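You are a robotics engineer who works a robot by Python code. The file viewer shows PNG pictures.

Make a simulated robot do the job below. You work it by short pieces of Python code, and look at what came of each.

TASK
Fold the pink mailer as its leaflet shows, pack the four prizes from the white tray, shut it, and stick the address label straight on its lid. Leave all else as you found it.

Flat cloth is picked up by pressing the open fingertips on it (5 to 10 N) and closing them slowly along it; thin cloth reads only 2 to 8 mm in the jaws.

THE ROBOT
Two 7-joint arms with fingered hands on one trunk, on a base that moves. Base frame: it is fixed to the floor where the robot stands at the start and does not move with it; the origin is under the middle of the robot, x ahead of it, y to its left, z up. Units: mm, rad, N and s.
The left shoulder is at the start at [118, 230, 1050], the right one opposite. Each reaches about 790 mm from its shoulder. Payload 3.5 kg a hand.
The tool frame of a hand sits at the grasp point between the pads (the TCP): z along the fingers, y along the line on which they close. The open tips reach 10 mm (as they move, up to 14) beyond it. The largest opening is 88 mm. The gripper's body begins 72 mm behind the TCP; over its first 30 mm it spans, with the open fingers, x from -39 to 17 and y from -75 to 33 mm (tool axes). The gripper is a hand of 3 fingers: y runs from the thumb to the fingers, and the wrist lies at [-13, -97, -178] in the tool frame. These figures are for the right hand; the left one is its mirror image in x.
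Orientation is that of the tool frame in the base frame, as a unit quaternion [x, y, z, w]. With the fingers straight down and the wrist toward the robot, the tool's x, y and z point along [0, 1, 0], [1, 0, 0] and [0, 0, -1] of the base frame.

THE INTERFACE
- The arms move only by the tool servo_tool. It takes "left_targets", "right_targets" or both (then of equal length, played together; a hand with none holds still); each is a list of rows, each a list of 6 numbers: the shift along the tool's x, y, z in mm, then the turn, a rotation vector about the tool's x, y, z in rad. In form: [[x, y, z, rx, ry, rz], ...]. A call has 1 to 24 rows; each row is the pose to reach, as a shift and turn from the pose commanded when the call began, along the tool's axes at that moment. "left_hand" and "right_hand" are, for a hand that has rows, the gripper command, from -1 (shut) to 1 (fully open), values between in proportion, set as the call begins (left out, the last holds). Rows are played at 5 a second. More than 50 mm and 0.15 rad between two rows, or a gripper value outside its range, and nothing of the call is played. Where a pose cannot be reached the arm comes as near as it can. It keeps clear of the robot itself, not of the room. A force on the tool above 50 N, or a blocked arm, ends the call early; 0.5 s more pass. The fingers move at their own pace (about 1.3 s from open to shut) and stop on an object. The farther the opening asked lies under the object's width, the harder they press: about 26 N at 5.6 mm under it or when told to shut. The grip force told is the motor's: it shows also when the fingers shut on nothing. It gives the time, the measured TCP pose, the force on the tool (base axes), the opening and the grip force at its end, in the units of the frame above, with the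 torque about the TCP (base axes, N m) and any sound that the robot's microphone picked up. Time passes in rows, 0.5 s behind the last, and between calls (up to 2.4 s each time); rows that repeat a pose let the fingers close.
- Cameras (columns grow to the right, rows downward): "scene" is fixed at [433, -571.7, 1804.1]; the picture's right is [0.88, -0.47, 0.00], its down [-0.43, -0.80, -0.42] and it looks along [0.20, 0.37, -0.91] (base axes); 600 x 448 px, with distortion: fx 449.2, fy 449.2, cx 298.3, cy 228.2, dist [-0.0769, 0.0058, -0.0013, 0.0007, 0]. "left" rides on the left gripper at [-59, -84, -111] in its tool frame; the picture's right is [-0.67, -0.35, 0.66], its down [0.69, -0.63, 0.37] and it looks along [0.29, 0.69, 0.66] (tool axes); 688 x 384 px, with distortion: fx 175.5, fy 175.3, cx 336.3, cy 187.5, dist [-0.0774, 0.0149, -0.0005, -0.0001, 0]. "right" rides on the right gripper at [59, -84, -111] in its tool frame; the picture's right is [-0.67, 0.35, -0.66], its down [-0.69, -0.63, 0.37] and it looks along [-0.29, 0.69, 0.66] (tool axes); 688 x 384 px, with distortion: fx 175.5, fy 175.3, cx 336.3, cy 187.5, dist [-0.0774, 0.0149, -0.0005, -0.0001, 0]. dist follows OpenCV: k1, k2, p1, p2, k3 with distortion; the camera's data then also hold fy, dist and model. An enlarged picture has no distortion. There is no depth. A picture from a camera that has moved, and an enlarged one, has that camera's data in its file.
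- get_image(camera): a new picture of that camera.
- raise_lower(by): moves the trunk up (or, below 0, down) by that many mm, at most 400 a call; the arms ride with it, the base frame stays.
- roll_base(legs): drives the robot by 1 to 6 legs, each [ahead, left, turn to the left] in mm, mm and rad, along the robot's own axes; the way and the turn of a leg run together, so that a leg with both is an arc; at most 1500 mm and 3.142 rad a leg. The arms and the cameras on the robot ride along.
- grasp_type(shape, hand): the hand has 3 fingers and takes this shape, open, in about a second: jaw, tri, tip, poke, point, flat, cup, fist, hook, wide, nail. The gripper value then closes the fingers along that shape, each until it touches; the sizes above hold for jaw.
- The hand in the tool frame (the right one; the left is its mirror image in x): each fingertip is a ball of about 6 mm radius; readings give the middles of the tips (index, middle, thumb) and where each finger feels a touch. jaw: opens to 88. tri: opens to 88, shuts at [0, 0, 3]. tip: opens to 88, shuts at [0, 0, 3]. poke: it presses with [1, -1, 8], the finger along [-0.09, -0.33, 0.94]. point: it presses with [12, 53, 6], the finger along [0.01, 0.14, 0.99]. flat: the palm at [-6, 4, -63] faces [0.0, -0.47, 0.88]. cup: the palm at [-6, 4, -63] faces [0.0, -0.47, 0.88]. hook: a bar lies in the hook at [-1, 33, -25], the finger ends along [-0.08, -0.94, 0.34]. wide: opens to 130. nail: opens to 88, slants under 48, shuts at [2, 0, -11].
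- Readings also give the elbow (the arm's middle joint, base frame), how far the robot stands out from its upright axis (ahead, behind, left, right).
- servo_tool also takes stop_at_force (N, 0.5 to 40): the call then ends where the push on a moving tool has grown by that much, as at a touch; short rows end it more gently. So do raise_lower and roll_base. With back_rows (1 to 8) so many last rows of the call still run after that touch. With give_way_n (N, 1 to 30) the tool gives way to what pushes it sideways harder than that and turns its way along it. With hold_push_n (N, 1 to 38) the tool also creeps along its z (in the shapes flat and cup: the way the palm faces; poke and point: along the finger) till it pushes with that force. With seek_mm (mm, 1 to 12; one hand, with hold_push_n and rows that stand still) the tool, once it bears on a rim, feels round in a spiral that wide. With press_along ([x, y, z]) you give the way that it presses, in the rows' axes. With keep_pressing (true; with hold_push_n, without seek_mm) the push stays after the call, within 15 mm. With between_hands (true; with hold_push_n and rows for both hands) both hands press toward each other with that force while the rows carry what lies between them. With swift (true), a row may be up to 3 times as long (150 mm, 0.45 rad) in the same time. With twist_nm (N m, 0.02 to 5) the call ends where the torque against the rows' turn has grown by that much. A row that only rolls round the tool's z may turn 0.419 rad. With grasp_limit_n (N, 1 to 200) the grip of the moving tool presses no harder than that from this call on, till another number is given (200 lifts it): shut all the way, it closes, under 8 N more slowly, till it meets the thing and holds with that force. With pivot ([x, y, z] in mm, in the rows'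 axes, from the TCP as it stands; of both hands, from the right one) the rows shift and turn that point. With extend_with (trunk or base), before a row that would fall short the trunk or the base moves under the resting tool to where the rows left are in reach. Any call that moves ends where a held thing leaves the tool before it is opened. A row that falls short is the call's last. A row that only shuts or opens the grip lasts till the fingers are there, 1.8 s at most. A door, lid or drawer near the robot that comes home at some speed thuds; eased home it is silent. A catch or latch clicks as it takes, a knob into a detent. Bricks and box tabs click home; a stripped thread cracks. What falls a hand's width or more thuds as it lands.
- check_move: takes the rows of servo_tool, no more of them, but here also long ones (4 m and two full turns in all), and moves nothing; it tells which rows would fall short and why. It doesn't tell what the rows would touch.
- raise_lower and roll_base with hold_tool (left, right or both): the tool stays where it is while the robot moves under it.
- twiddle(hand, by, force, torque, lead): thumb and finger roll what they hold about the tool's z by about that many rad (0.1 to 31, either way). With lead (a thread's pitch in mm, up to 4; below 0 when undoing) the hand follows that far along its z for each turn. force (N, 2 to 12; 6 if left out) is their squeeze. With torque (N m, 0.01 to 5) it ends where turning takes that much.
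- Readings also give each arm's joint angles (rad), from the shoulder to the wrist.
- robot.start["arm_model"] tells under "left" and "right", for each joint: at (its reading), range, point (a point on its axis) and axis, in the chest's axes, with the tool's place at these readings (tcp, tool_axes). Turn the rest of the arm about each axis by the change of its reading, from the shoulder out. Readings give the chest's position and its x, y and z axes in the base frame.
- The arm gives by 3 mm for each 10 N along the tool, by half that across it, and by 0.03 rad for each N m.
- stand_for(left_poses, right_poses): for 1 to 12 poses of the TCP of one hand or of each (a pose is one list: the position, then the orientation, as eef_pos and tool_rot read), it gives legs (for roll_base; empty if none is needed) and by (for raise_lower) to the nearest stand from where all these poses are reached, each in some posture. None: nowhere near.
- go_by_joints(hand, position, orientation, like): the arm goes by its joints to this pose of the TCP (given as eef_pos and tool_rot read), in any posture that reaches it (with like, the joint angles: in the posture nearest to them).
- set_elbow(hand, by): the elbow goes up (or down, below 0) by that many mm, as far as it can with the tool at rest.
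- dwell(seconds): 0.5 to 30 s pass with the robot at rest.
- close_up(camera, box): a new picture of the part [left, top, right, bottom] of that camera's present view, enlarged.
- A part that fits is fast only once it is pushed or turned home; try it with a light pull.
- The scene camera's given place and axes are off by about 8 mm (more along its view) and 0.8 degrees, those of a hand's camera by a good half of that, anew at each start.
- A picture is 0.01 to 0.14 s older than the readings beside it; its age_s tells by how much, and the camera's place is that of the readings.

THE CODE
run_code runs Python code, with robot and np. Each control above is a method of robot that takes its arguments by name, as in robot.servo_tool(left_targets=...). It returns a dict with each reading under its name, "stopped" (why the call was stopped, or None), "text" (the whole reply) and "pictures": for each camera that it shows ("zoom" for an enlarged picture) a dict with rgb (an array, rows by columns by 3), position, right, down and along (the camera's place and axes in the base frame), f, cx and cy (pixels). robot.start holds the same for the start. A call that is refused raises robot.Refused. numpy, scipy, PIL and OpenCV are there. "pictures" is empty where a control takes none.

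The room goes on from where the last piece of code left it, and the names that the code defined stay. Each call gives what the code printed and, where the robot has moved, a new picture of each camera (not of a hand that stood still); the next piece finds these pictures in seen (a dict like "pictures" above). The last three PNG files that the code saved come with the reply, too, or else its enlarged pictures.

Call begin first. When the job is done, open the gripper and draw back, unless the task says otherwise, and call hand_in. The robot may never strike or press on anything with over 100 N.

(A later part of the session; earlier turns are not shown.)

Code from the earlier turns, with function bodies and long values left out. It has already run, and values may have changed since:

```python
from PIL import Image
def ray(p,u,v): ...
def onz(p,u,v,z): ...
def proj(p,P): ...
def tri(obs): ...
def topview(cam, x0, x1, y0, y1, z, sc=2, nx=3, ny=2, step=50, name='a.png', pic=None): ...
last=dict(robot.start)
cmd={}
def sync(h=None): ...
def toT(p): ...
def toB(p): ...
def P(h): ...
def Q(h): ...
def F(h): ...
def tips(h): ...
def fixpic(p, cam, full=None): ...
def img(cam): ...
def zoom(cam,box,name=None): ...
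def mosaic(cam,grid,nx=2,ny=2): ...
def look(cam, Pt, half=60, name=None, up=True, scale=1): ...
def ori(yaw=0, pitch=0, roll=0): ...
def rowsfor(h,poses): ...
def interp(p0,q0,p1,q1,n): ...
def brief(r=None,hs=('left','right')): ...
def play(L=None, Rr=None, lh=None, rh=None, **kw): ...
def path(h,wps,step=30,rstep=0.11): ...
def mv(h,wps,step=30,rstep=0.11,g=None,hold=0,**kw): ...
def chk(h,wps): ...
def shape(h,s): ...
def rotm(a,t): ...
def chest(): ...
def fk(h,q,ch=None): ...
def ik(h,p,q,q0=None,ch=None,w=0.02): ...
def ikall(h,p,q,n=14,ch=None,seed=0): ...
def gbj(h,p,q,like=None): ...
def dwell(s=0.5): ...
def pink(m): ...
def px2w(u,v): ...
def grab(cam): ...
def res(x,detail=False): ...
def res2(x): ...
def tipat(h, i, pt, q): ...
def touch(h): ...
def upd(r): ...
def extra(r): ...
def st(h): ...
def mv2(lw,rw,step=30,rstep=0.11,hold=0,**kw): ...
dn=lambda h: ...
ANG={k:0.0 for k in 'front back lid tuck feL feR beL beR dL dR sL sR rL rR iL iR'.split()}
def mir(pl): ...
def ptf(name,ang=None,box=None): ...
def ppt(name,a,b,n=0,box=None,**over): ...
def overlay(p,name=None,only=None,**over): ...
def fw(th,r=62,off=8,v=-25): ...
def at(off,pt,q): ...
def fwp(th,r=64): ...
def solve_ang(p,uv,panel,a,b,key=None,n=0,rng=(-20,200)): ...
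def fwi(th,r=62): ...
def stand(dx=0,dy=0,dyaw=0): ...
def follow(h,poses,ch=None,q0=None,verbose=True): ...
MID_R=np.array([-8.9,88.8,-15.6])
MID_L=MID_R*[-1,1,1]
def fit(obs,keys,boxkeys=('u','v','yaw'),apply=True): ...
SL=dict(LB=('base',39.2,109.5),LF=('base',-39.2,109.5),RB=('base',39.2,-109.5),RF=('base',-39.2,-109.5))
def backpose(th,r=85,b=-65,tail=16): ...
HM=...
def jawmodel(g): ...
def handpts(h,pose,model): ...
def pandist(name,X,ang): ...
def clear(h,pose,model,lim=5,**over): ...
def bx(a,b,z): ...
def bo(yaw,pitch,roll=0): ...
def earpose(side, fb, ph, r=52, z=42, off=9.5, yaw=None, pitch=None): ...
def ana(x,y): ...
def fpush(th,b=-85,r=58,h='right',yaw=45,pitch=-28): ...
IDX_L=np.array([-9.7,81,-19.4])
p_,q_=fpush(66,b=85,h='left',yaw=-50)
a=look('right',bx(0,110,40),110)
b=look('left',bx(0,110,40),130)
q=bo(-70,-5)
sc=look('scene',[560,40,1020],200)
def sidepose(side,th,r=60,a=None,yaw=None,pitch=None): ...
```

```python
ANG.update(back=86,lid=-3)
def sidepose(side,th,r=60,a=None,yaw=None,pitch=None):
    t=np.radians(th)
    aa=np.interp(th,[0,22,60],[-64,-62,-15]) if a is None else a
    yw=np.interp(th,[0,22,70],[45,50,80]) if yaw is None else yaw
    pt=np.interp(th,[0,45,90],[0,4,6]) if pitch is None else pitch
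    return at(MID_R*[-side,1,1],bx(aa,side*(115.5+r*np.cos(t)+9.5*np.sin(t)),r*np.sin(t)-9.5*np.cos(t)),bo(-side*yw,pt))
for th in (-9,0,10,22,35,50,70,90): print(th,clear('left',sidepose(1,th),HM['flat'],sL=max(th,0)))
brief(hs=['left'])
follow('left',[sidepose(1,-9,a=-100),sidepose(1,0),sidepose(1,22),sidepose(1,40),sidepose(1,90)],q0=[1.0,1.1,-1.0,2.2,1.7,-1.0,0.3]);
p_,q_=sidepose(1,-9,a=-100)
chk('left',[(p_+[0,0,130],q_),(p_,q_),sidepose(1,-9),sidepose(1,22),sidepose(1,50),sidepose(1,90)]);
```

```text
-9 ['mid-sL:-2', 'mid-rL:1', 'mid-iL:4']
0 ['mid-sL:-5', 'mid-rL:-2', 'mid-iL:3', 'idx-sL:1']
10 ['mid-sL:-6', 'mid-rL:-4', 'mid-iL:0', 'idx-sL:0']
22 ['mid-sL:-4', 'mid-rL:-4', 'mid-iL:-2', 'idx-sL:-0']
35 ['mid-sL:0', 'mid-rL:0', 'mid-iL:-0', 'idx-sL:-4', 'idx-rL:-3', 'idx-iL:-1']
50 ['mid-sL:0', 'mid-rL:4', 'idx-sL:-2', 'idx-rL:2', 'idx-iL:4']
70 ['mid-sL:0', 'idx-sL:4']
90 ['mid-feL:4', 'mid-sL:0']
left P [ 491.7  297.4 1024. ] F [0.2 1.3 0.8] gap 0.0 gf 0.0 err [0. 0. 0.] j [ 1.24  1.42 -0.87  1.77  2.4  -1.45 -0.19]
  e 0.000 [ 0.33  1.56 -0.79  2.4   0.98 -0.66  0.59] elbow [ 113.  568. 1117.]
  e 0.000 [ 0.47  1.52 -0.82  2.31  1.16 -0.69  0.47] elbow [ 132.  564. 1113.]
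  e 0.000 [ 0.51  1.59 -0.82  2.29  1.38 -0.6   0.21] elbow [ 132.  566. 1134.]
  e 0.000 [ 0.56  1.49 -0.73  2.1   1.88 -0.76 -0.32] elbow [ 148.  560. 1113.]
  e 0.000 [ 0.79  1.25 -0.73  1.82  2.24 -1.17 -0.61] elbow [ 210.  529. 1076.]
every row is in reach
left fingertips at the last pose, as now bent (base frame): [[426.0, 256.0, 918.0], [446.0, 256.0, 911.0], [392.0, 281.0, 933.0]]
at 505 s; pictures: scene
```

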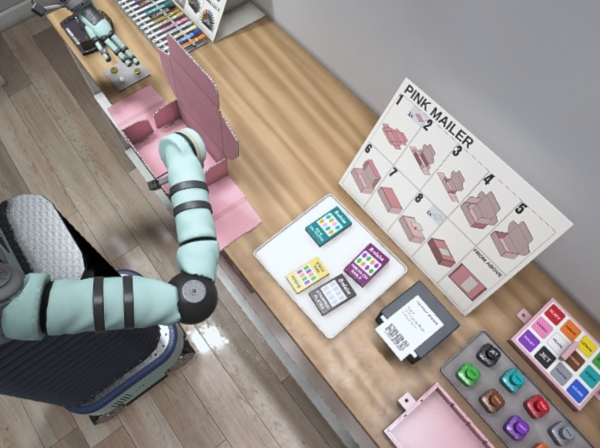

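```python
p_,q_=sidepose(1,-14,a=-100)
mv('left',[(p_+[0,0,130],q_)]); mv('left',[p_],step=20,hold=1); brief(hs=['left'])
mv('left',[sidepose(1,-14)],step=8,hold=1); st('left')
mv('left',[sidepose(1,t) for t in np.linspace(-10,22,9)],hold=3); st('left'); st('right')
a=look('right',bx(0,140,40),120)
mv('left',[sidepose(1,t) for t in np.linspace(25,50,9)],hold=3); st('left'); st('right')
b=look('right',bx(0,140,40),120)
Image.fromarray(np.hstack([overlay(a,only=['base','sL','iL'],sL=22),overlay(b,only=['base','sL','iL'],sL=50)])).save('a.png')
```

```text
left P [328.  278.1 812.6] F [-0.2 -0.9  0.3] gap 0.0 gf 0.1 err [0. 0. 0.] j [-1.18  2.46  0.47  2.3  -0.4  -0.46  2.23]
L P [363.1 279.2 812.2] F [-0.8  0.   0. ] gap 0.0 touch None tips [[412.8, 214.3, 832.6], [431.2, 224.0, 825.5], [373.0, 221.0, 850.6]]
L P [372.7 289.9 847.8] F [-0.5  1.1 -0.3] gap 0.0 touch [None, [8.7, 78.9, -35.2], None] tips [[416.5, 221.9, 871.4], [436.2, 229.2, 865.4], [377.0, 232.4, 888.3]]
R P [469.1 -76.5 875.4] F [ 2.2 -0.1 12.2] gap 0.2 touch [None, [-9.2, 92.1, -13.6], None] tips [[481.2, 6.0, 863.1], [501.2, 6.2, 856.2], [451.9, -10.2, 893.9]]
L P [429.2 288.9 870.4] F [ 0.1  1.4 -0.1] gap 80.4 touch [[-13.0, 85.3, -28.1], None, None] tips [[450.6, 211.8, 899.0], [469.7, 213.1, 890.1], [415.1, 234.1, 912.4]]
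R P [469.4 -76.6 875.4] F [ 1.5  0.6 11.5] gap 0.2 touch [None, [-8.1, 92.0, -14.4], None] tips [[481.7, 6.0, 863.1], [501.4, 6.5, 856.2], [452.3, -10.2, 893.8]]
at 518 s; pictures: scene, left, a.png
```

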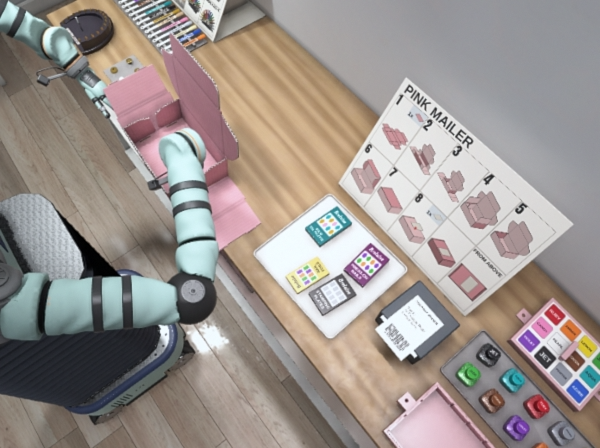

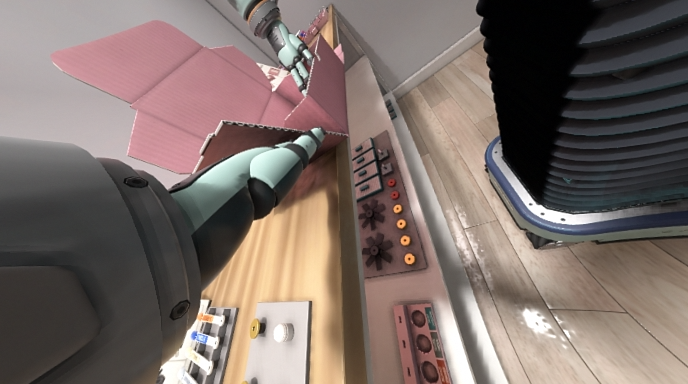

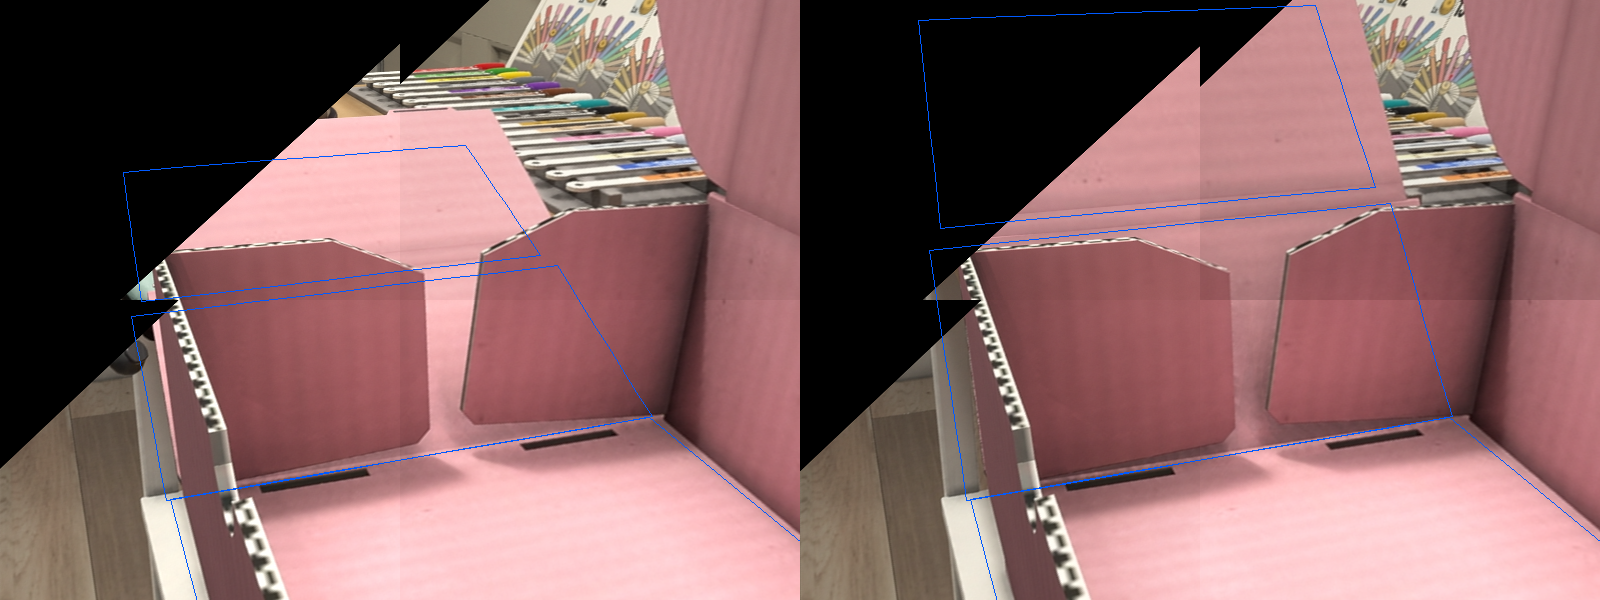

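```python
fit([(b,(320,479),*SL['LF']),(b,(574,439),*SL['LB']),(b,(618,200),'sL',75.5,189.5)],['sL'])
brief(hs=['left'])
mv('left',[sidepose(1,t) for t in np.linspace(54,93,12)],hold=3); st('left'); st('right'); brief(hs=['left'])
a=look('right',bx(0,115,60),120); sc=look('scene',bx(0,115,60),140)
Image.fromarray(np.hstack([overlay(x,only=['base','sL','iL'],sL=90) for x in (a,sc)])).save('a.png')
```

```text
{'u': 497.5, 'v': 53.3, 'yaw': -2.8, 'sL': 51.8} res [0.2 0.4 0.2]
left P [429.2 288.9 870.4] F [ 0.1  1.4 -0.1] gap 80.4 gf 0.1 err [0. 0. 0.] j [-1.17  2.42  0.73  1.87 -0.12  0.41  1.32]
  >> left hand out of reach, approached as far as the arm can: row 5 (row 5: joint 1, 2 at its end (1 is at the shoulder); short by 5.0 mm and 0.035 rad)
L P [463.2 290.1 880.5] F [-0.6  1.2 -1.9] gap 80.4 touch [[-13.0, 86.5, -22.5], None, None] tips [[468.3, 211.3, 908.3], [486.5, 208.7, 900.3], [437.4, 240.0, 922.7]]
R P [469.3 -77.  875.2] F [ 2.  -0.3 12.5] gap 0.2 touch [None, [-8.0, 92.1, -14.0], None] tips [[481.4, 5.6, 862.9], [501.1, 6.2, 856.0], [452.2, -10.6, 893.7]]
left P [463.2 290.1 880.5] F [-0.6  1.2 -1.9] gap 80.4 gf 0.0 err [0. 0. 0.] j [-1.17  2.56  0.71  1.62 -0.09  0.74  1.04]
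at 519 s; pictures: scene, left, a.png
```

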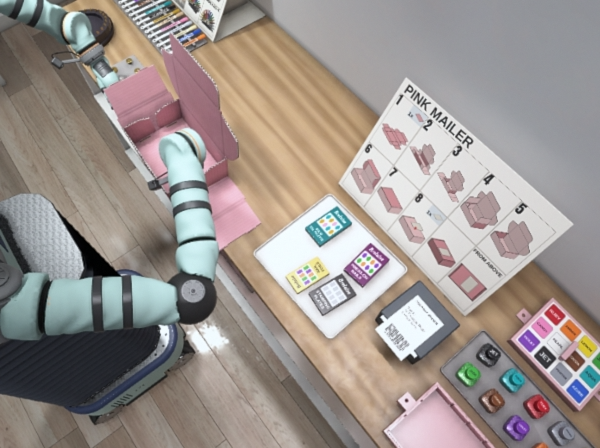

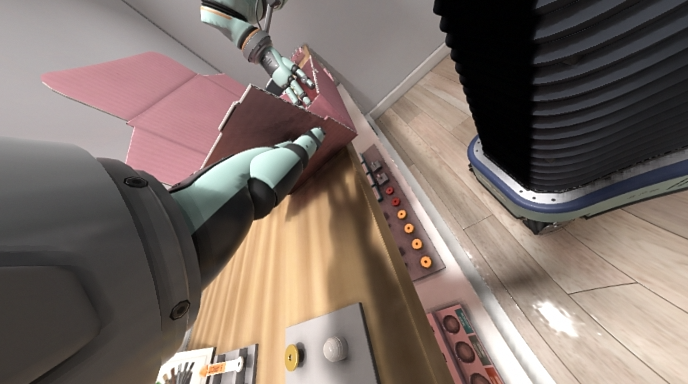

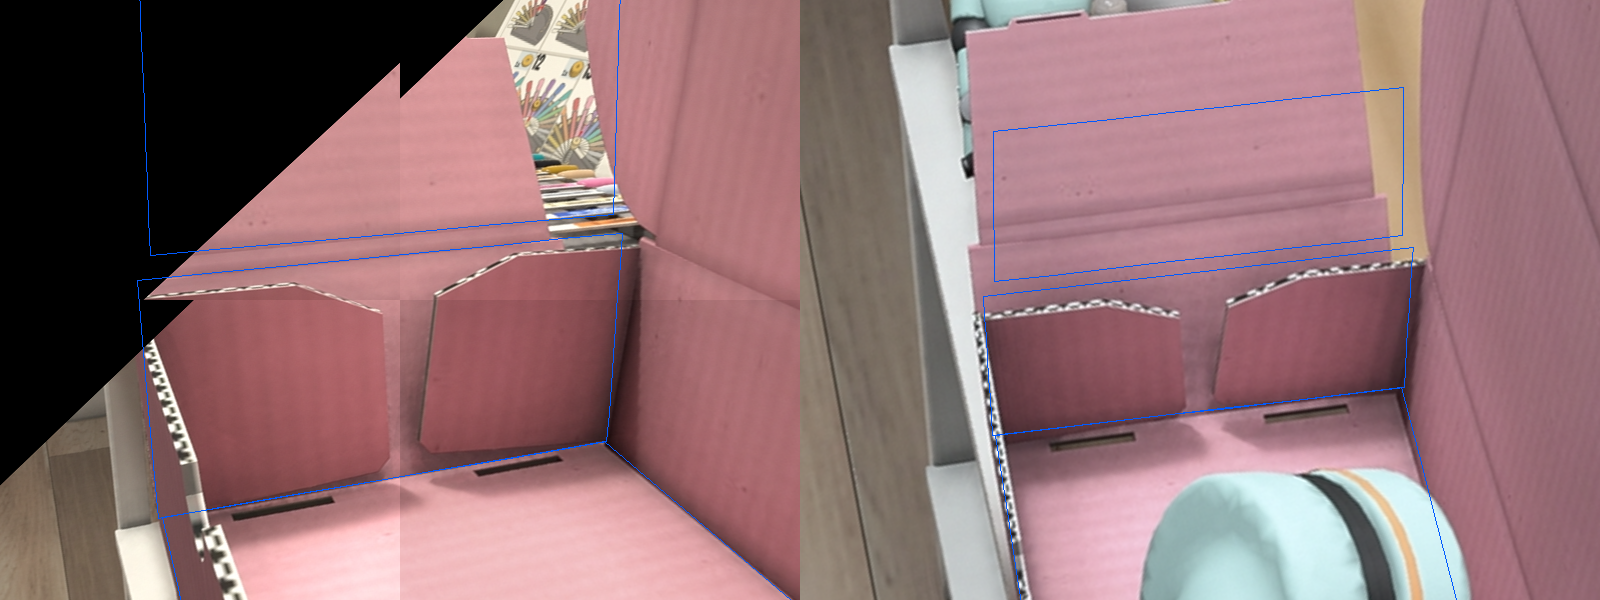

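```python
sync('left')
mv('left',[sidepose(1,60,a=-15,yaw=75),sidepose(1,45,a=-20,yaw=72),sidepose(1,25,a=-25,yaw=70)],step=8); brief(hs=['left'])
mv('left',[cmd['left'][0]+[-45,35,3],cmd['left'][0]+[-90,80,30],cmd['left'][0]+[-90,100,160]],step=15); brief(hs=['left'])
pt=at(MID_L,bx(-30,300,170),bo(-80,0))
x,e=ik('left',*pt,[1.2,1.2,-0.9,1.7,2.2,-1.3,-0.3]); print(x,e,fk('left',x)[2][3])
gbj('left',*pt,x); brief()
sc=look('scene',bx(0,150,40),160); overlay(sc,'a.png',only=['base','sL','iL'],sL=35)
```

```text
left P [447.4 305.9 850.7] F [ 0.  -0.4 -0.4] gap 80.4 gf 0.1 err [0. 0. 0.] j [-1.18  2.55  0.63  1.7   0.06  0.57  1.03]
left P [ 358.2  408.2 1011.2] F [0.  0.8 0.1] gap 80.4 gf 0.0 err [0. 0. 0.] j [ 0.11  2.37 -0.47  1.98 -0.27  1.04  1.04]
[ 0.98  1.58 -0.78  1.46  2.81 -1.71 -0.81] 0.00032218773691504443 [ 175.95  553.15 1175.12]
left P [ 462.8  441.2 1006.8] F [-0.   0.4 -0.9] gap 80.4 gf 0.1 err [0. 0. 0.] j [ 0.92  1.57 -0.69  1.48  2.8  -1.74 -0.78]
right P [470.  -76.  875.8] F [ 1.7  0.5 11.6] gap 0.2 gf 0.0 err [1.1 1.6 0.8] j [ 1.15  0.78 -0.96  1.78  1.83 -1.74  0.37]
at 529 s; pictures: scene, left, a.png
```

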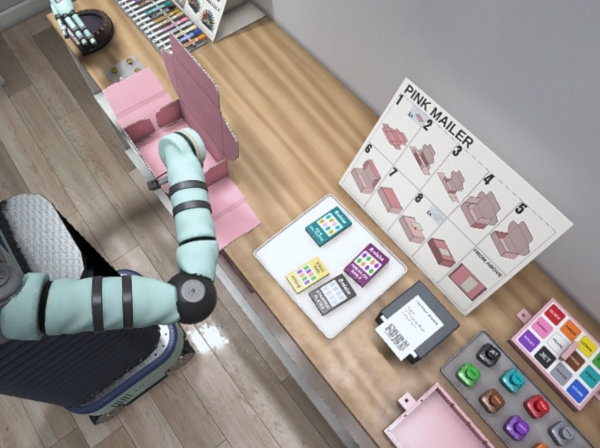

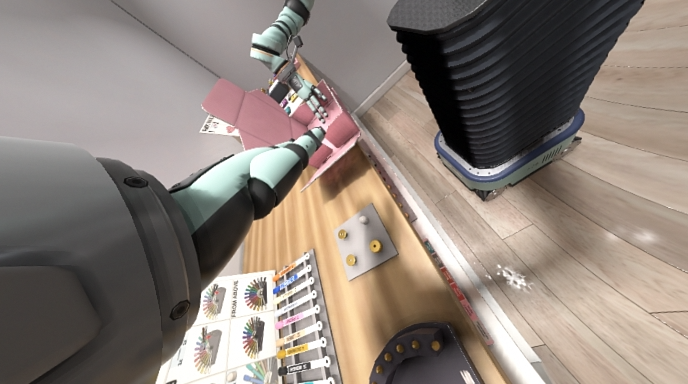

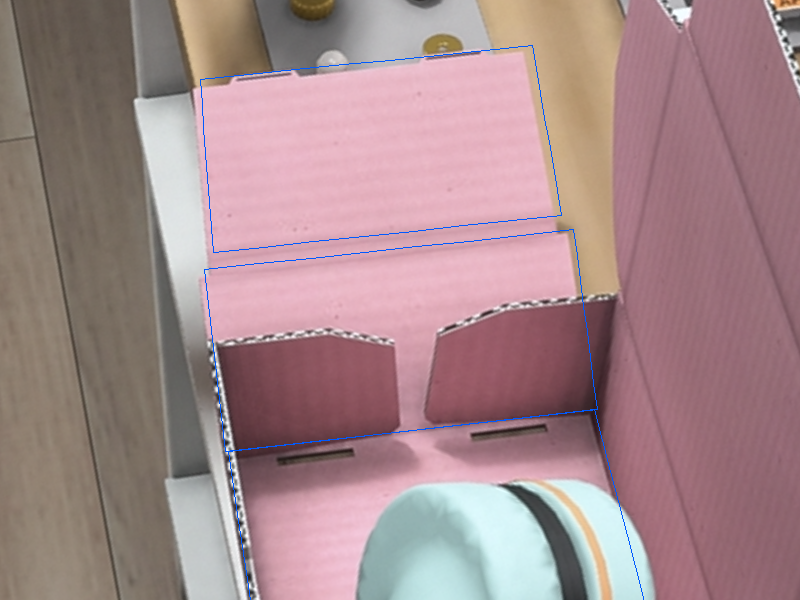

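```python
fit([(sc,(316,457),*SL['LF']),(sc,(509,432),*SL['LB']),(sc,(567,233),'sL',75.5,189.5),(sc,(521,53),'iL',68.5,267.5),(sc,(194,88),'iL',-68.5,267.5),(sc,(200,279),'sL',-75.5,189.5)],['sL'])
def jawpose(side,tb,tz,pitch,gap,a=-3,yaw=90):
    # thumb ball centre at (b=tb, z=tz)
    return at(np.array([0,-(gap/2+6),2.]),bx(a,side*tb,tz),bo(-side*yaw,pitch))
def fingb(tb,tz,pitch,gap):
    D=gap+12; t=np.radians(pitch); return tb-D*np.cos(t),tz+D*np.sin(t)
ROLL=[(200,50,45,70),(160,62,50,70),(135,60,52,70),(125,58,50,68),(125,56,35,64),(125,54,20,60),(125,50,8,52),(125,42,0,42),(125,34,0,28),(125,28,0,10)]
for w in ROLL:
    fb_,fz=fingb(*w); print(w,'finger',round(fb_),round(fz),'r',round(np.hypot(fb_-112,fz-76)),'psi',round(np.degrees(np.arctan2(112-fb_,fz-76))))
for q0 in ([1.0,1.0,-0.8,1.5,2.3,-1.3,-1.0],[1.2,1.0,-1.2,1.5,-0.5,1.3,1.0]):
    follow('left',[jawpose(1,*w) for w in ROLL],q0=q0); print()
```

```text
{'u': 498.2, 'v': 51.6, 'yaw': -1.8, 'sL': 32.0} res [0.  0.2 0.  0.5 0.9 0.8]
(200, 50, 45, 70) finger 142 108 r 44 psi -43
(160, 62, 50, 70) finger 107 125 r 49 psi 6
(135, 60, 52, 70) finger 85 125 r 56 psi 29
(125, 58, 50, 68) finger 74 119 r 58 psi 42
(125, 56, 35, 64) finger 63 100 r 55 psi 64
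(125, 54, 20, 60) finger 57 79 r 55 psi 87
(125, 50, 8, 52) finger 62 59 r 53 psi 109
(125, 42, 0, 42) finger 71 42 r 53 psi 130
(125, 34, 0, 28) finger 85 34 r 50 psi 147
(125, 28, 0, 10) finger 103 28 r 49 psi 169
  e 0.000 [ 0.7   0.85 -0.39  1.33  2.85 -1.62 -0.98] elbow [237. 468. 985.]
  e 0.000 [ 0.7   0.78 -0.38  1.38  2.83 -1.54 -0.99] elbow [240. 453. 972.]
  e 0.000 [ 0.7   0.73 -0.38  1.4   2.8  -1.48 -1.01] elbow [242. 442. 963.]
  e 0.000 [ 0.71  0.73 -0.41  1.42  2.75 -1.45 -0.99] elbow [245. 440. 963.]
  e 0.000 [ 0.79  0.81 -0.51  1.51  2.53 -1.37 -0.85] elbow [259. 451. 990.]
  e 0.000 [ 0.91  0.86 -0.64  1.58  2.33 -1.36 -0.65] elbow [ 278.  452. 1019.]
  e 0.000 [ 1.01  0.87 -0.75  1.61  2.19 -1.41 -0.49] elbow [ 294.  447. 1039.]
  e 0.000 [ 1.07  0.86 -0.83  1.62  2.11 -1.45 -0.4 ] elbow [ 304.  440. 1050.]
  e 0.000 [ 1.05  0.87 -0.83  1.61  2.11 -1.45 -0.42] elbow [ 300.  443. 1046.]
  e 0.000 [ 1.03  0.88 -0.82  1.6   2.11 -1.45 -0.45] elbow [ 296.  447. 1043.]

  e 0.000 [ 1.06  1.15 -1.19  1.34 -0.5   1.38  0.87] elbow [ 262.  499. 1089.]
  e 0.000 [ 1.05  1.11 -1.16  1.4  -0.42  1.3   0.89] elbow [ 268.  491. 1079.]
  e 0.000 [ 1.04  1.06 -1.15  1.41 -0.39  1.25  0.89] elbow [ 273.  483. 1069.]
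  e 0.000 [ 1.06  1.05 -1.16  1.44 -0.4   1.19  0.93] elbow [ 277.  481. 1071.]
  e 0.000 [ 1.22  1.1  -1.3   1.53 -0.54  1.01  1.17] elbow [ 289.  479. 1109.]
  e 0.000 [ 1.42  1.1  -1.49  1.6  -0.72  0.89  1.45] elbow [ 305.  466. 1148.]
  e 0.000 [ 1.59  1.06 -1.66  1.63 -0.88  0.84  1.67] elbow [ 319.  447. 1178.]
  e 0.000 [ 1.68  1.02 -1.77  1.63 -0.99  0.83  1.81] elbow [ 329.  430. 1194.]
  e 0.000 [ 1.66  1.02 -1.77  1.62 -0.99  0.83  1.78] elbow [ 328.  434. 1189.]
  e 0.000 [ 1.64  1.04 -1.76  1.61 -0.98  0.83  1.75] elbow [ 325.  438. 1186.]
at 529 s; pictures: none, as the robot has not moved
```

```python
pt=at(MID_L,bx(-10,290,170),bo(-85,5))
x,e=ik('left',*pt,[1.2,1.15,-1.2,1.4,-0.5,1.3,1.0]); print(x,e,fk('left',x)[2][3])
gbj('left',*pt,x); brief()
sp=lambda th,**k: sidepose(1,th,**{**dict(a=-10,yaw=85,pitch=6),**k})
W=[at(MID_L,bx(-10,268,58),bo(-85,5)),at(MID_L,bx(-10,225,38),bo(-85,6)),sp(24),sp(40),sp(60),sp(90)]
for w in W[:3]: print(clear('left',w,HM['flat'],lim=8))
chk('left',W); follow('left',W);
```

```text
[ 1.41  1.55 -1.38  1.34 -1.09  1.64  1.09] 0.00023202214796541316 [ 205.01  537.52 1202.3 ]
left P [485.  428.5 998.8] F [-0.6 -0.2  0.6] gap 80.4 gf 0.1 err [0. 0. 0.] j [ 1.37  1.56 -1.32  1.35 -1.11  1.65  1.09]
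right P [467.9 -77.3 876.8] F [-0.7 -4.6 13. ] gap 0.2 gf 0.0 err [-1.1  0.3  1.8] j [ 1.15  0.78 -0.96  1.78  1.83 -1.74  0.37]
[]
[]
['palm-iL:2']
every row is in reach
left fingertips at the last pose, as now bent (base frame): [[433.0, 261.0, 915.0], [453.0, 259.0, 909.0], [403.0, 289.0, 931.0]]
  e 0.000 [ 1.17  1.43 -1.34  1.35 -1.03  1.38  1.08] elbow [ 219.  533. 1153.]
  e 0.000 [ 1.15  1.38 -1.34  1.44 -1.01  1.23  1.2 ] elbow [ 227.  529. 1141.]
  e 0.000 [ 1.14  1.31 -1.35  1.53 -1.03  1.07  1.35] elbow [ 241.  519. 1127.]
  e 0.000 [ 1.17  1.33 -1.35  1.57 -1.04  1.07  1.4 ] elbow [ 240.  520. 1135.]
  e 0.000 [ 1.21  1.34 -1.35  1.61 -1.06  1.06  1.47] elbow [ 241.  520. 1143.]
  e 0.000 [ 1.25  1.32 -1.35  1.68 -1.09  1.02  1.59] elbow [ 249.  514. 1147.]
at 533 s; pictures: scene, left
```

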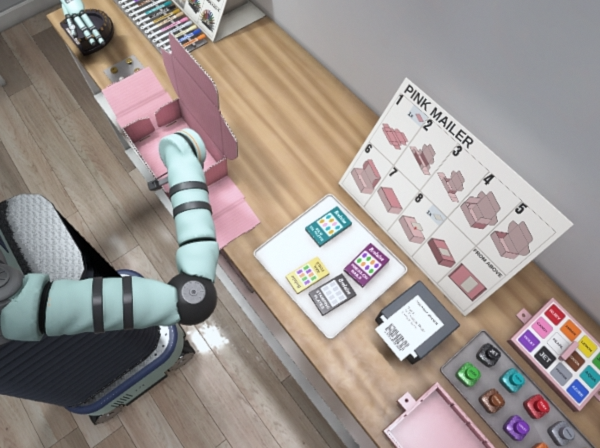

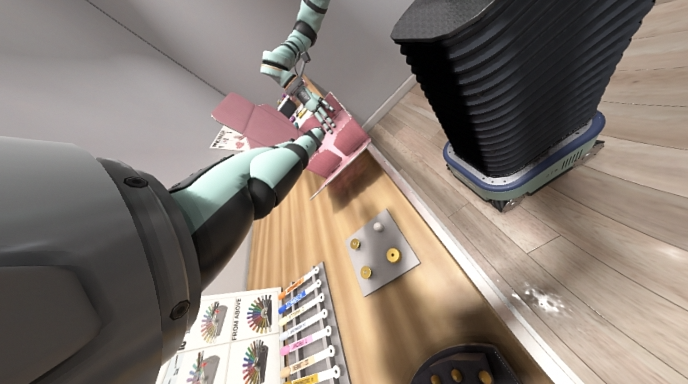

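```python
mv('left',W[:3],step=15)
mv('left',[sp(t) for t in np.linspace(30,94,15)],hold=3); st('left'); st('right'); brief(hs=['left'])
a=look('right',bx(0,115,60),120); sc=look('scene',bx(0,115,60),140)
Image.fromarray(np.hstack([overlay(x,only=['base','sL','iL'],sL=90) for x in (a,sc)])).save('a.png')
```

```text
L P [478.9 261.9 887.3] F [-0.   5.9  1.6] gap 80.4 touch [None, [5.3, 96.4, -15.6], None] tips [[473.4, 183.5, 917.3], [491.5, 175.7, 914.3], [447.5, 216.5, 931.1]]
R P [469.5 -76.8 876.9] F [ 0.2  0.1 12.8] gap 0.2 touch [None, [-8.0, 90.7, -11.4], None] tips [[481.2, 5.9, 864.8], [500.3, 3.9, 856.8], [452.0, -10.5, 895.5]]
left P [478.9 261.9 887.3] F [-0.   5.9  1.6] gap 80.4 gf 0.1 err [ 0.5  3.2 -0.7] j [ 1.28  1.34 -1.38  1.71 -1.06  1.    1.59]
at 541 s; pictures: scene, left, a.png
```

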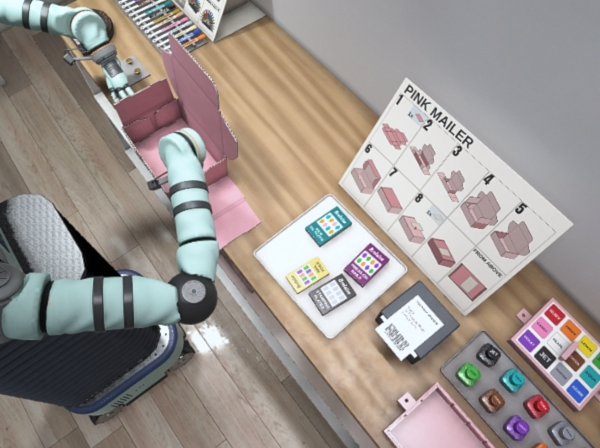

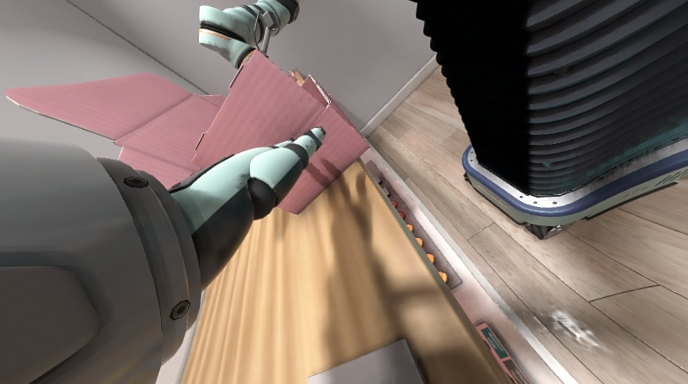

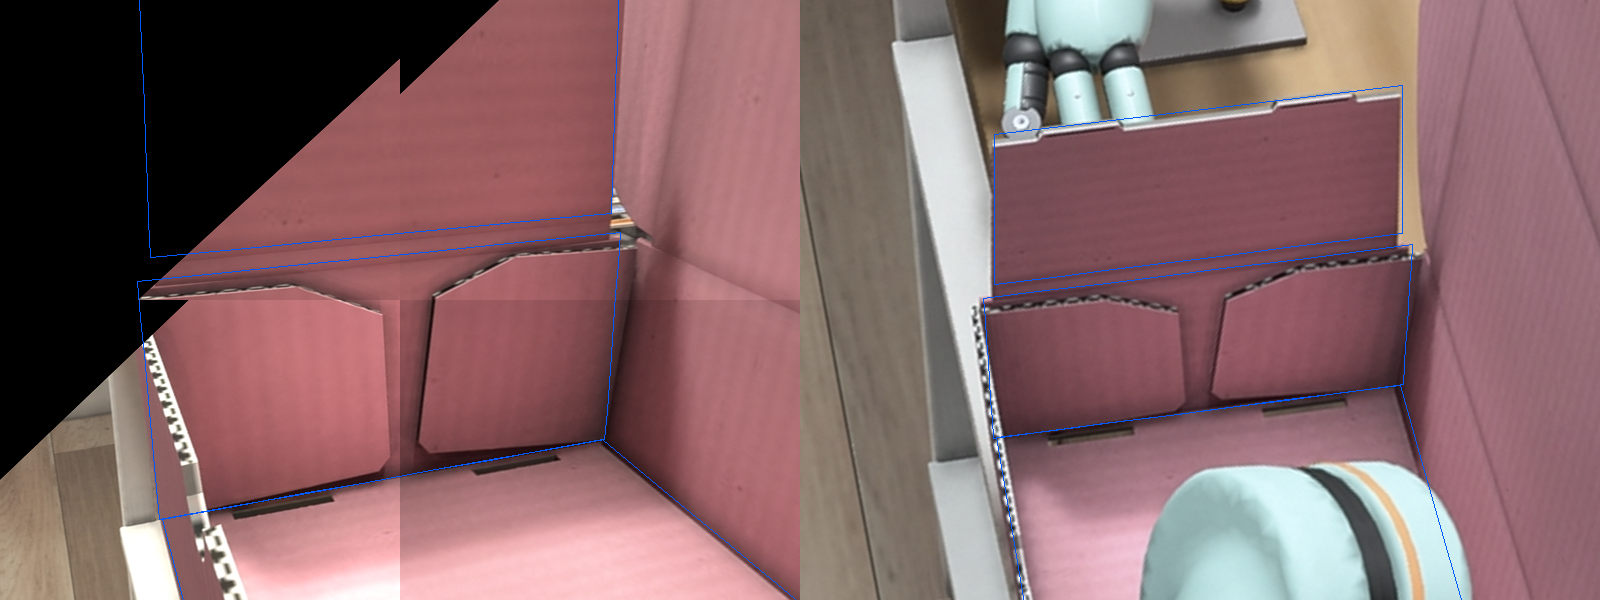

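```python
def innerpose(side,ps,r=54,a=-8,yaw=85):
    t=np.radians(ps); hb,hz=115.5-np.interp(ps,[0,90],[0,3]),77
    return at(MID_R*[-side,1,1],bx(a,side*(hb-r*np.sin(t)+9.5*np.cos(t)),hz+r*np.cos(t)+9.5*np.sin(t)),bo(-side*yaw,np.interp(ps,[0,90],[6,-10])))
mv('left',[sp(87),innerpose(1,-2)],step=8,hold=1); st('left')
for p0_,p1_ in ((5,40),(45,80)):
    mv('left',[innerpose(1,t) for t in np.linspace(p0_,p1_,8)],hold=4); st('left')
a=look('right',bx(0,100,60),120); sc=look('scene',bx(0,100,60),140)
Image.fromarray(np.hstack([overlay(x,only=['base','sL','rL','iL'],sL=90,rL=40,iL=40) for x in (a,sc)])).save('a.png')
```

```text
L P [479.5 265.5 956.7] F [0.2 0.6 0.3] gap 80.4 touch [None, [6.4, 94.3, -15.0], None] tips [[473.9, 186.8, 985.9], [492.7, 180.1, 981.4], [448.1, 219.7, 1000.1]]
L P [481.  226.9 963.1] F [0.3 1.1 2.3] gap 80.4 touch [None, [6.0, 96.9, -16.7], None] tips [[476.1, 145.3, 982.8], [496.4, 137.5, 978.2], [449.9, 176.0, 1000.6]]
L P [479.2 201.8 945.7] F [-0.5  0.9  1.2] gap 80.4 touch [None, [8.8, 92.6, -13.5], None] tips [[474.6, 118.4, 955.5], [494.0, 111.5, 951.1], [448.6, 146.8, 977.3]]
at 550 s; pictures: scene, left, a.png
```

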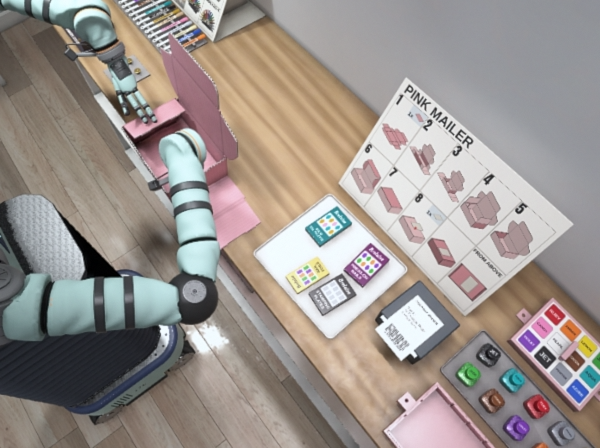

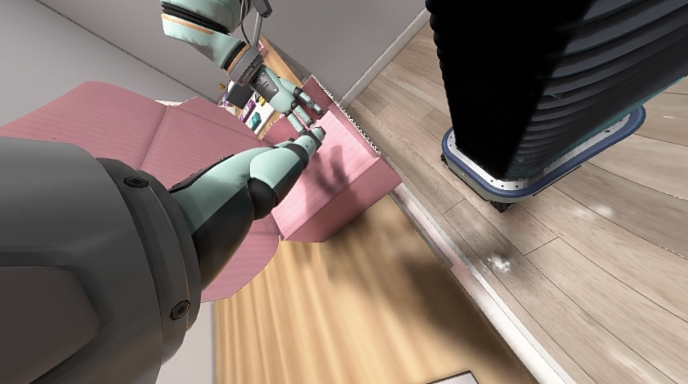

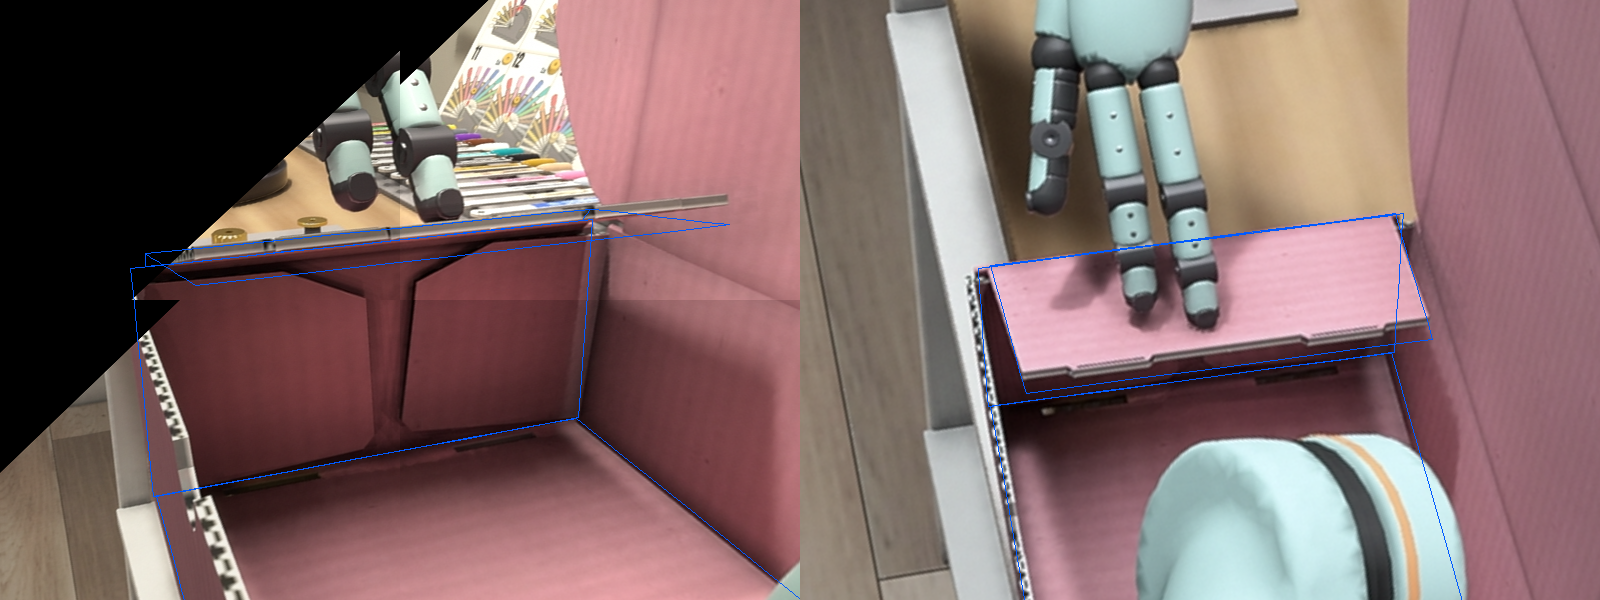

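```python
mv('left',[innerpose(1,t) for t in np.linspace(85,104,5)],hold=3); st('left')
b=look('left',bx(0,115,50),130)
mv('left',[innerpose(1,t) for t in np.linspace(95,10,10)],step=12)
mv('left',[at(MID_L,bx(-8,170,135),bo(-85,6)),at(MID_L,bx(-8,260,140),bo(-85,6))],step=10,hold=2)
a=look('right',bx(0,120,70),130); sc=look('scene',bx(0,120,70),140)
overlay(b,'b.png',only=['base','sL','rL','iL'],sL=90,rL=50,iL=50)
Image.fromarray(np.hstack([overlay(x,only=['base','sL','rL','iL'],sL=60,rL=20,iL=20) for x in (a,sc)])).save('a.png')
```

```text
L P [479.2 198.4 925.5] F [0.4 0.5 1.6] gap 80.4 touch [None, [9.4, 90.0, -13.2], None] tips [[474.1, 114.7, 932.4], [493.0, 107.0, 926.8], [448.2, 142.5, 955.1]]
at 558 s; pictures: scene, left, b.png, a.png
```

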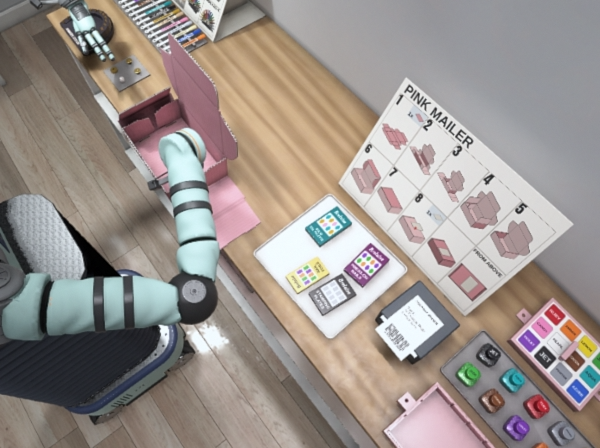

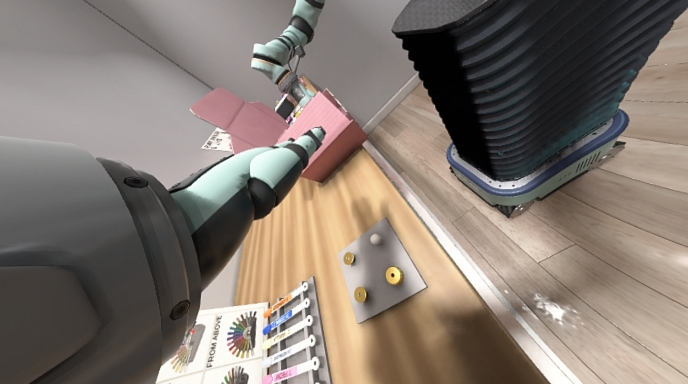

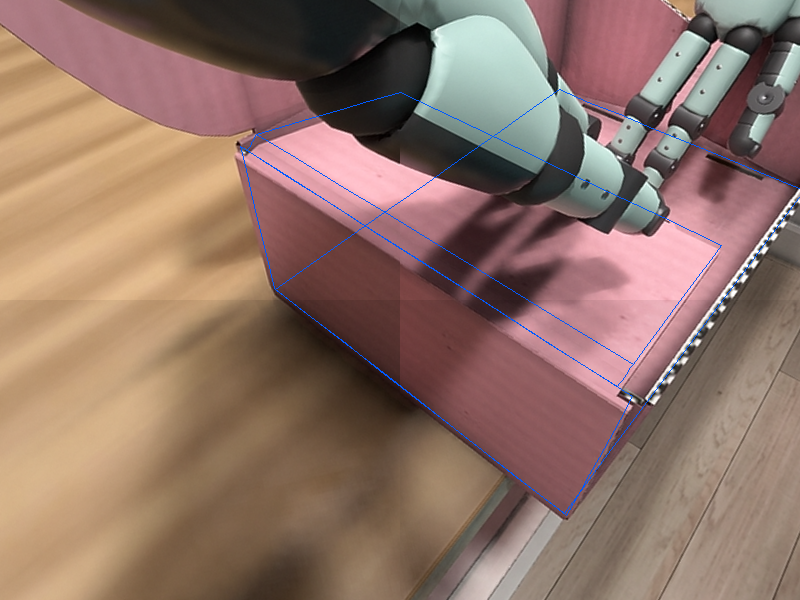

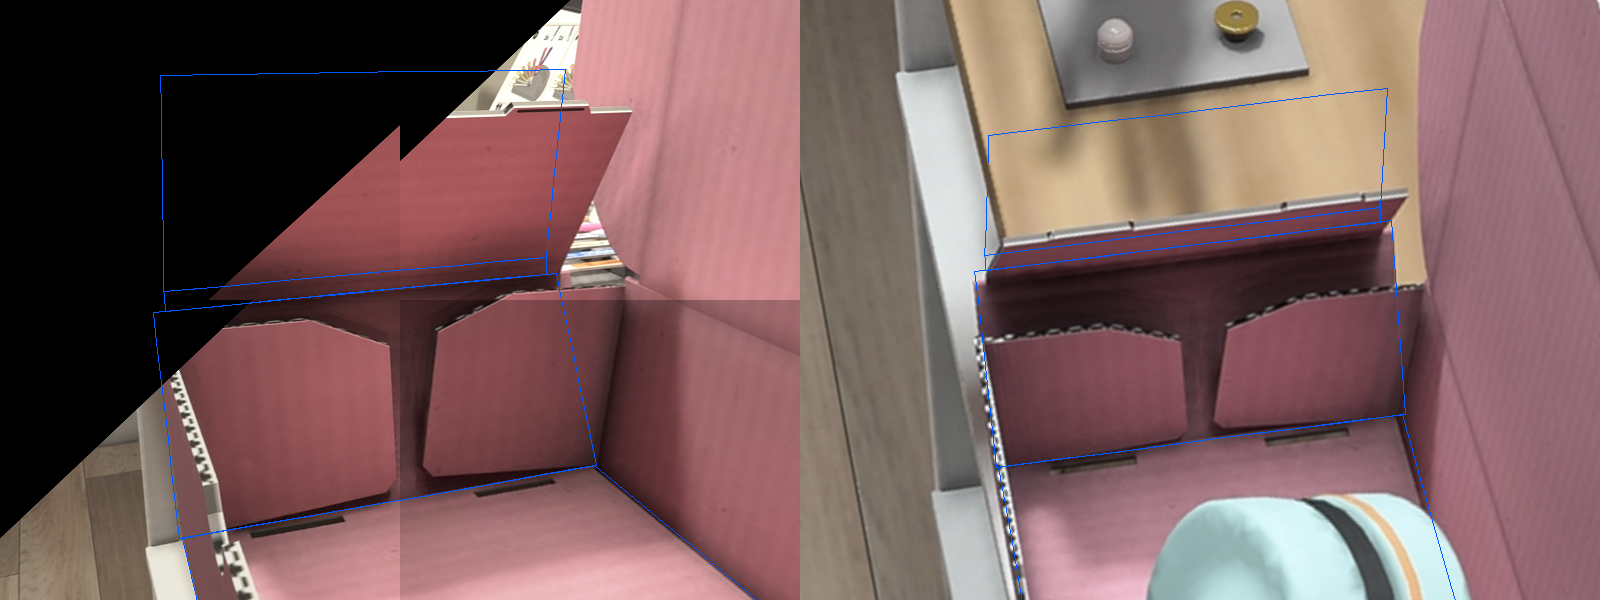

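```python
ANG.update(sL=62,rL=30,iL=30)
fit([(sc,(294,465),*SL['LF']),(sc,(507,437),*SL['LB']),(a,(297,526),*SL['LF']),(a,(514,487),*SL['LB']),(sc,(592,231),'sL',75.5,189.5),(sc,(606,196),'iL',68.5,267.5),(a,(630,112),'iL',68.5,267.5),(sc,(203,246),'iL',-68.5,267.5)],['sL','iL'])
gcmd=lambda gap: float(np.clip(gap/44-1,-1,1))
mv('left',[cmd['left'][0]+[0,20,50]])
shape('left','jaw')
w0=(200,55,50,70); p_,q_=jawpose(1,*w0)
mv('left',[(p_+[0,30,50],q_)],g=gcmd(70),hold=1); print(last['left_fingertips'])
print(clear('left',(p_,q_),jawmodel(70),lim=15)); 
mv('left',[p_],step=15,hold=1); brief(hs=['left'])
mv('left',[jawpose(1,170,54,50,70),jawpose(1,145,56,47,70),jawpose(1,127,56,43,70)],step=5,hold=3); st('left'); st('right')
a=look('right',bx(0,100,70),130); sc=look('scene',bx(0,100,70),140)
Image.fromarray(np.hstack([overlay(x,only=['base','sL','rL','iL'],sL=90) for x in (a,sc)])).save('a.png')
```

```text
{'u': 496.9, 'v': 52.3, 'yaw': -2.0, 'sL': 67.2, 'iL': 31.8} res [0.4 0.6 1.4 0.8 1.2 1.  0.6 0.1]
[[-5.0, 41.0, 3.3], [8.5, 40.6, 2.8], [0.4, -42.2, 1.7]]
[]
left P [497.7 227.5 938.8] F [ 0.   0.1 -0.3] gap 68.8 gf 0.1 err [0. 0. 0.] j [ 1.03  1.17 -1.17  1.35 -0.44  1.43  0.8 ]
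L P [499.1 150.4 940.9] F [0.  0.6 0.8] gap 68.4 touch [None, [10.1, 42.5, 10.0], None] tips [[492.9, 118.3, 966.4], [506.4, 118.4, 966.5], [500.6, 180.1, 910.9]]
R P [469.  -75.6 875.4] F [ 0.2 -0.  12.4] gap 0.2 touch [None, [-9.6, 90.9, -14.1], None] tips [[480.9, 7.0, 862.9], [501.2, 6.7, 855.3], [451.7, -9.2, 893.9]]
at 568 s; pictures: scene, left, a.png
```

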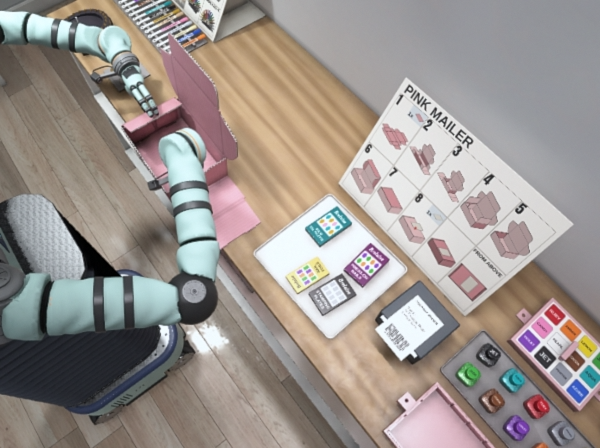

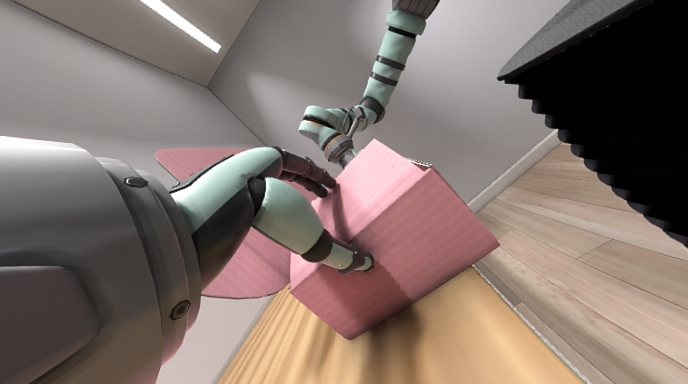

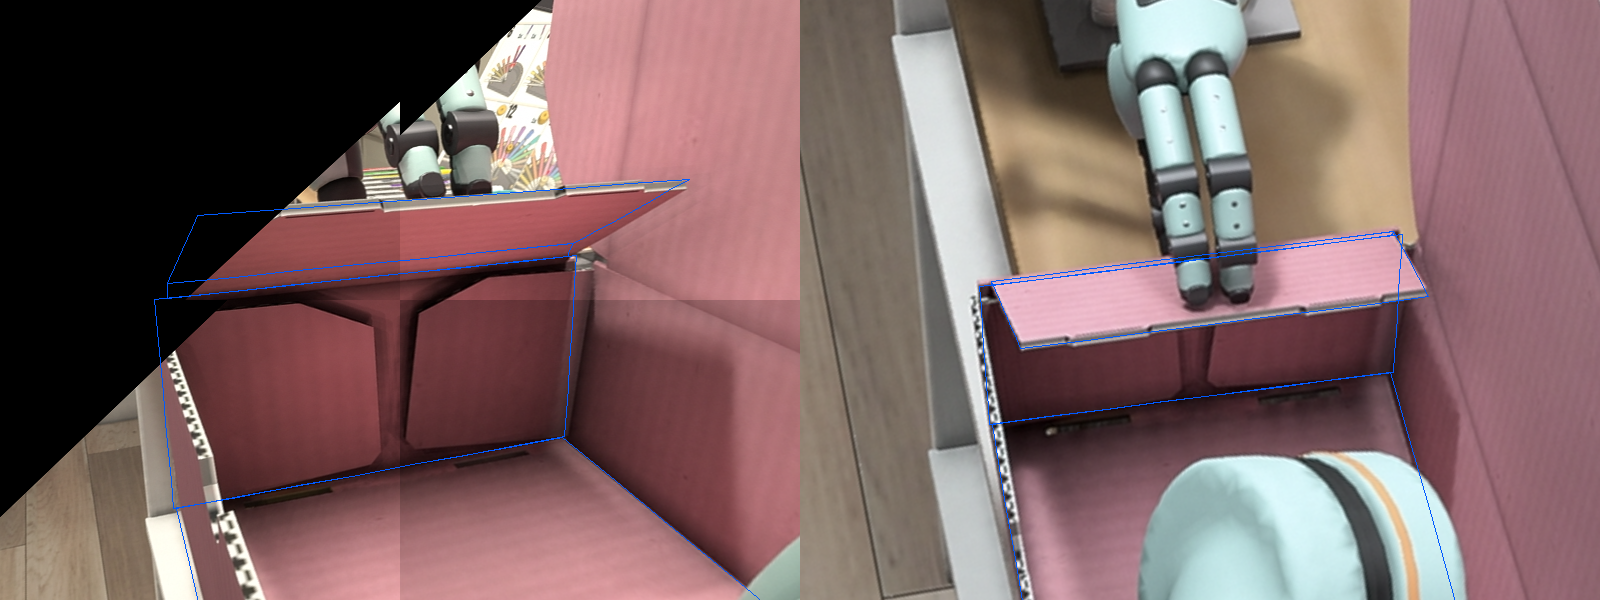

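```python
def rollstep(h,side,w,hold=2,**kw):
    mv(h,[jawpose(side,*w)],step=5,rstep=0.05)
    mv(h,[None],g=gcmd(w[3]),hold=hold,**kw); print(w,'F',F(h).round(1),'gap',last[h+'_finger_gap'],'gf',last[h+'_grip_force'],touch(h))
for w in [(125.5,56,32,64),(125.5,54,20,59),(125.5,50,8,52),(125.5,42,0,43)]: rollstep('left',1,w)
a=look('right',bx(0,100,50),130); sc=look('scene',bx(0,100,50),140)
Image.fromarray(np.hstack([overlay(x,only=['base','sL','rL','iL'],sL=90,rL=65,iL=65) for x in (a,sc)])).save('a.png')
```

```text
(125.5, 56, 32, 64) F [-0.4 -0.3  1.5] gap 62.6 gf 0.1 [None, [9.6, 39.4, 9.8], None]
(125.5, 54, 20, 59) F [0.2 0.1 0.4] gap 58.7 gf 0.1 [None, [6.5, 35.7, 9.2], None]
(125.5, 50, 8, 52) F [-0.4 -1.1  0.9] gap 51.9 gf 0.0 [None, [10.5, 32.0, 10.0], None]
(125.5, 42, 0, 43) F [ 0.1 -2.6  0.2] gap 42.8 gf 0.1 [[-4.4, 23.9, 7.1], [9.2, 26.3, 8.5], None]
at 580 s; pictures: scene, left, a.png
```

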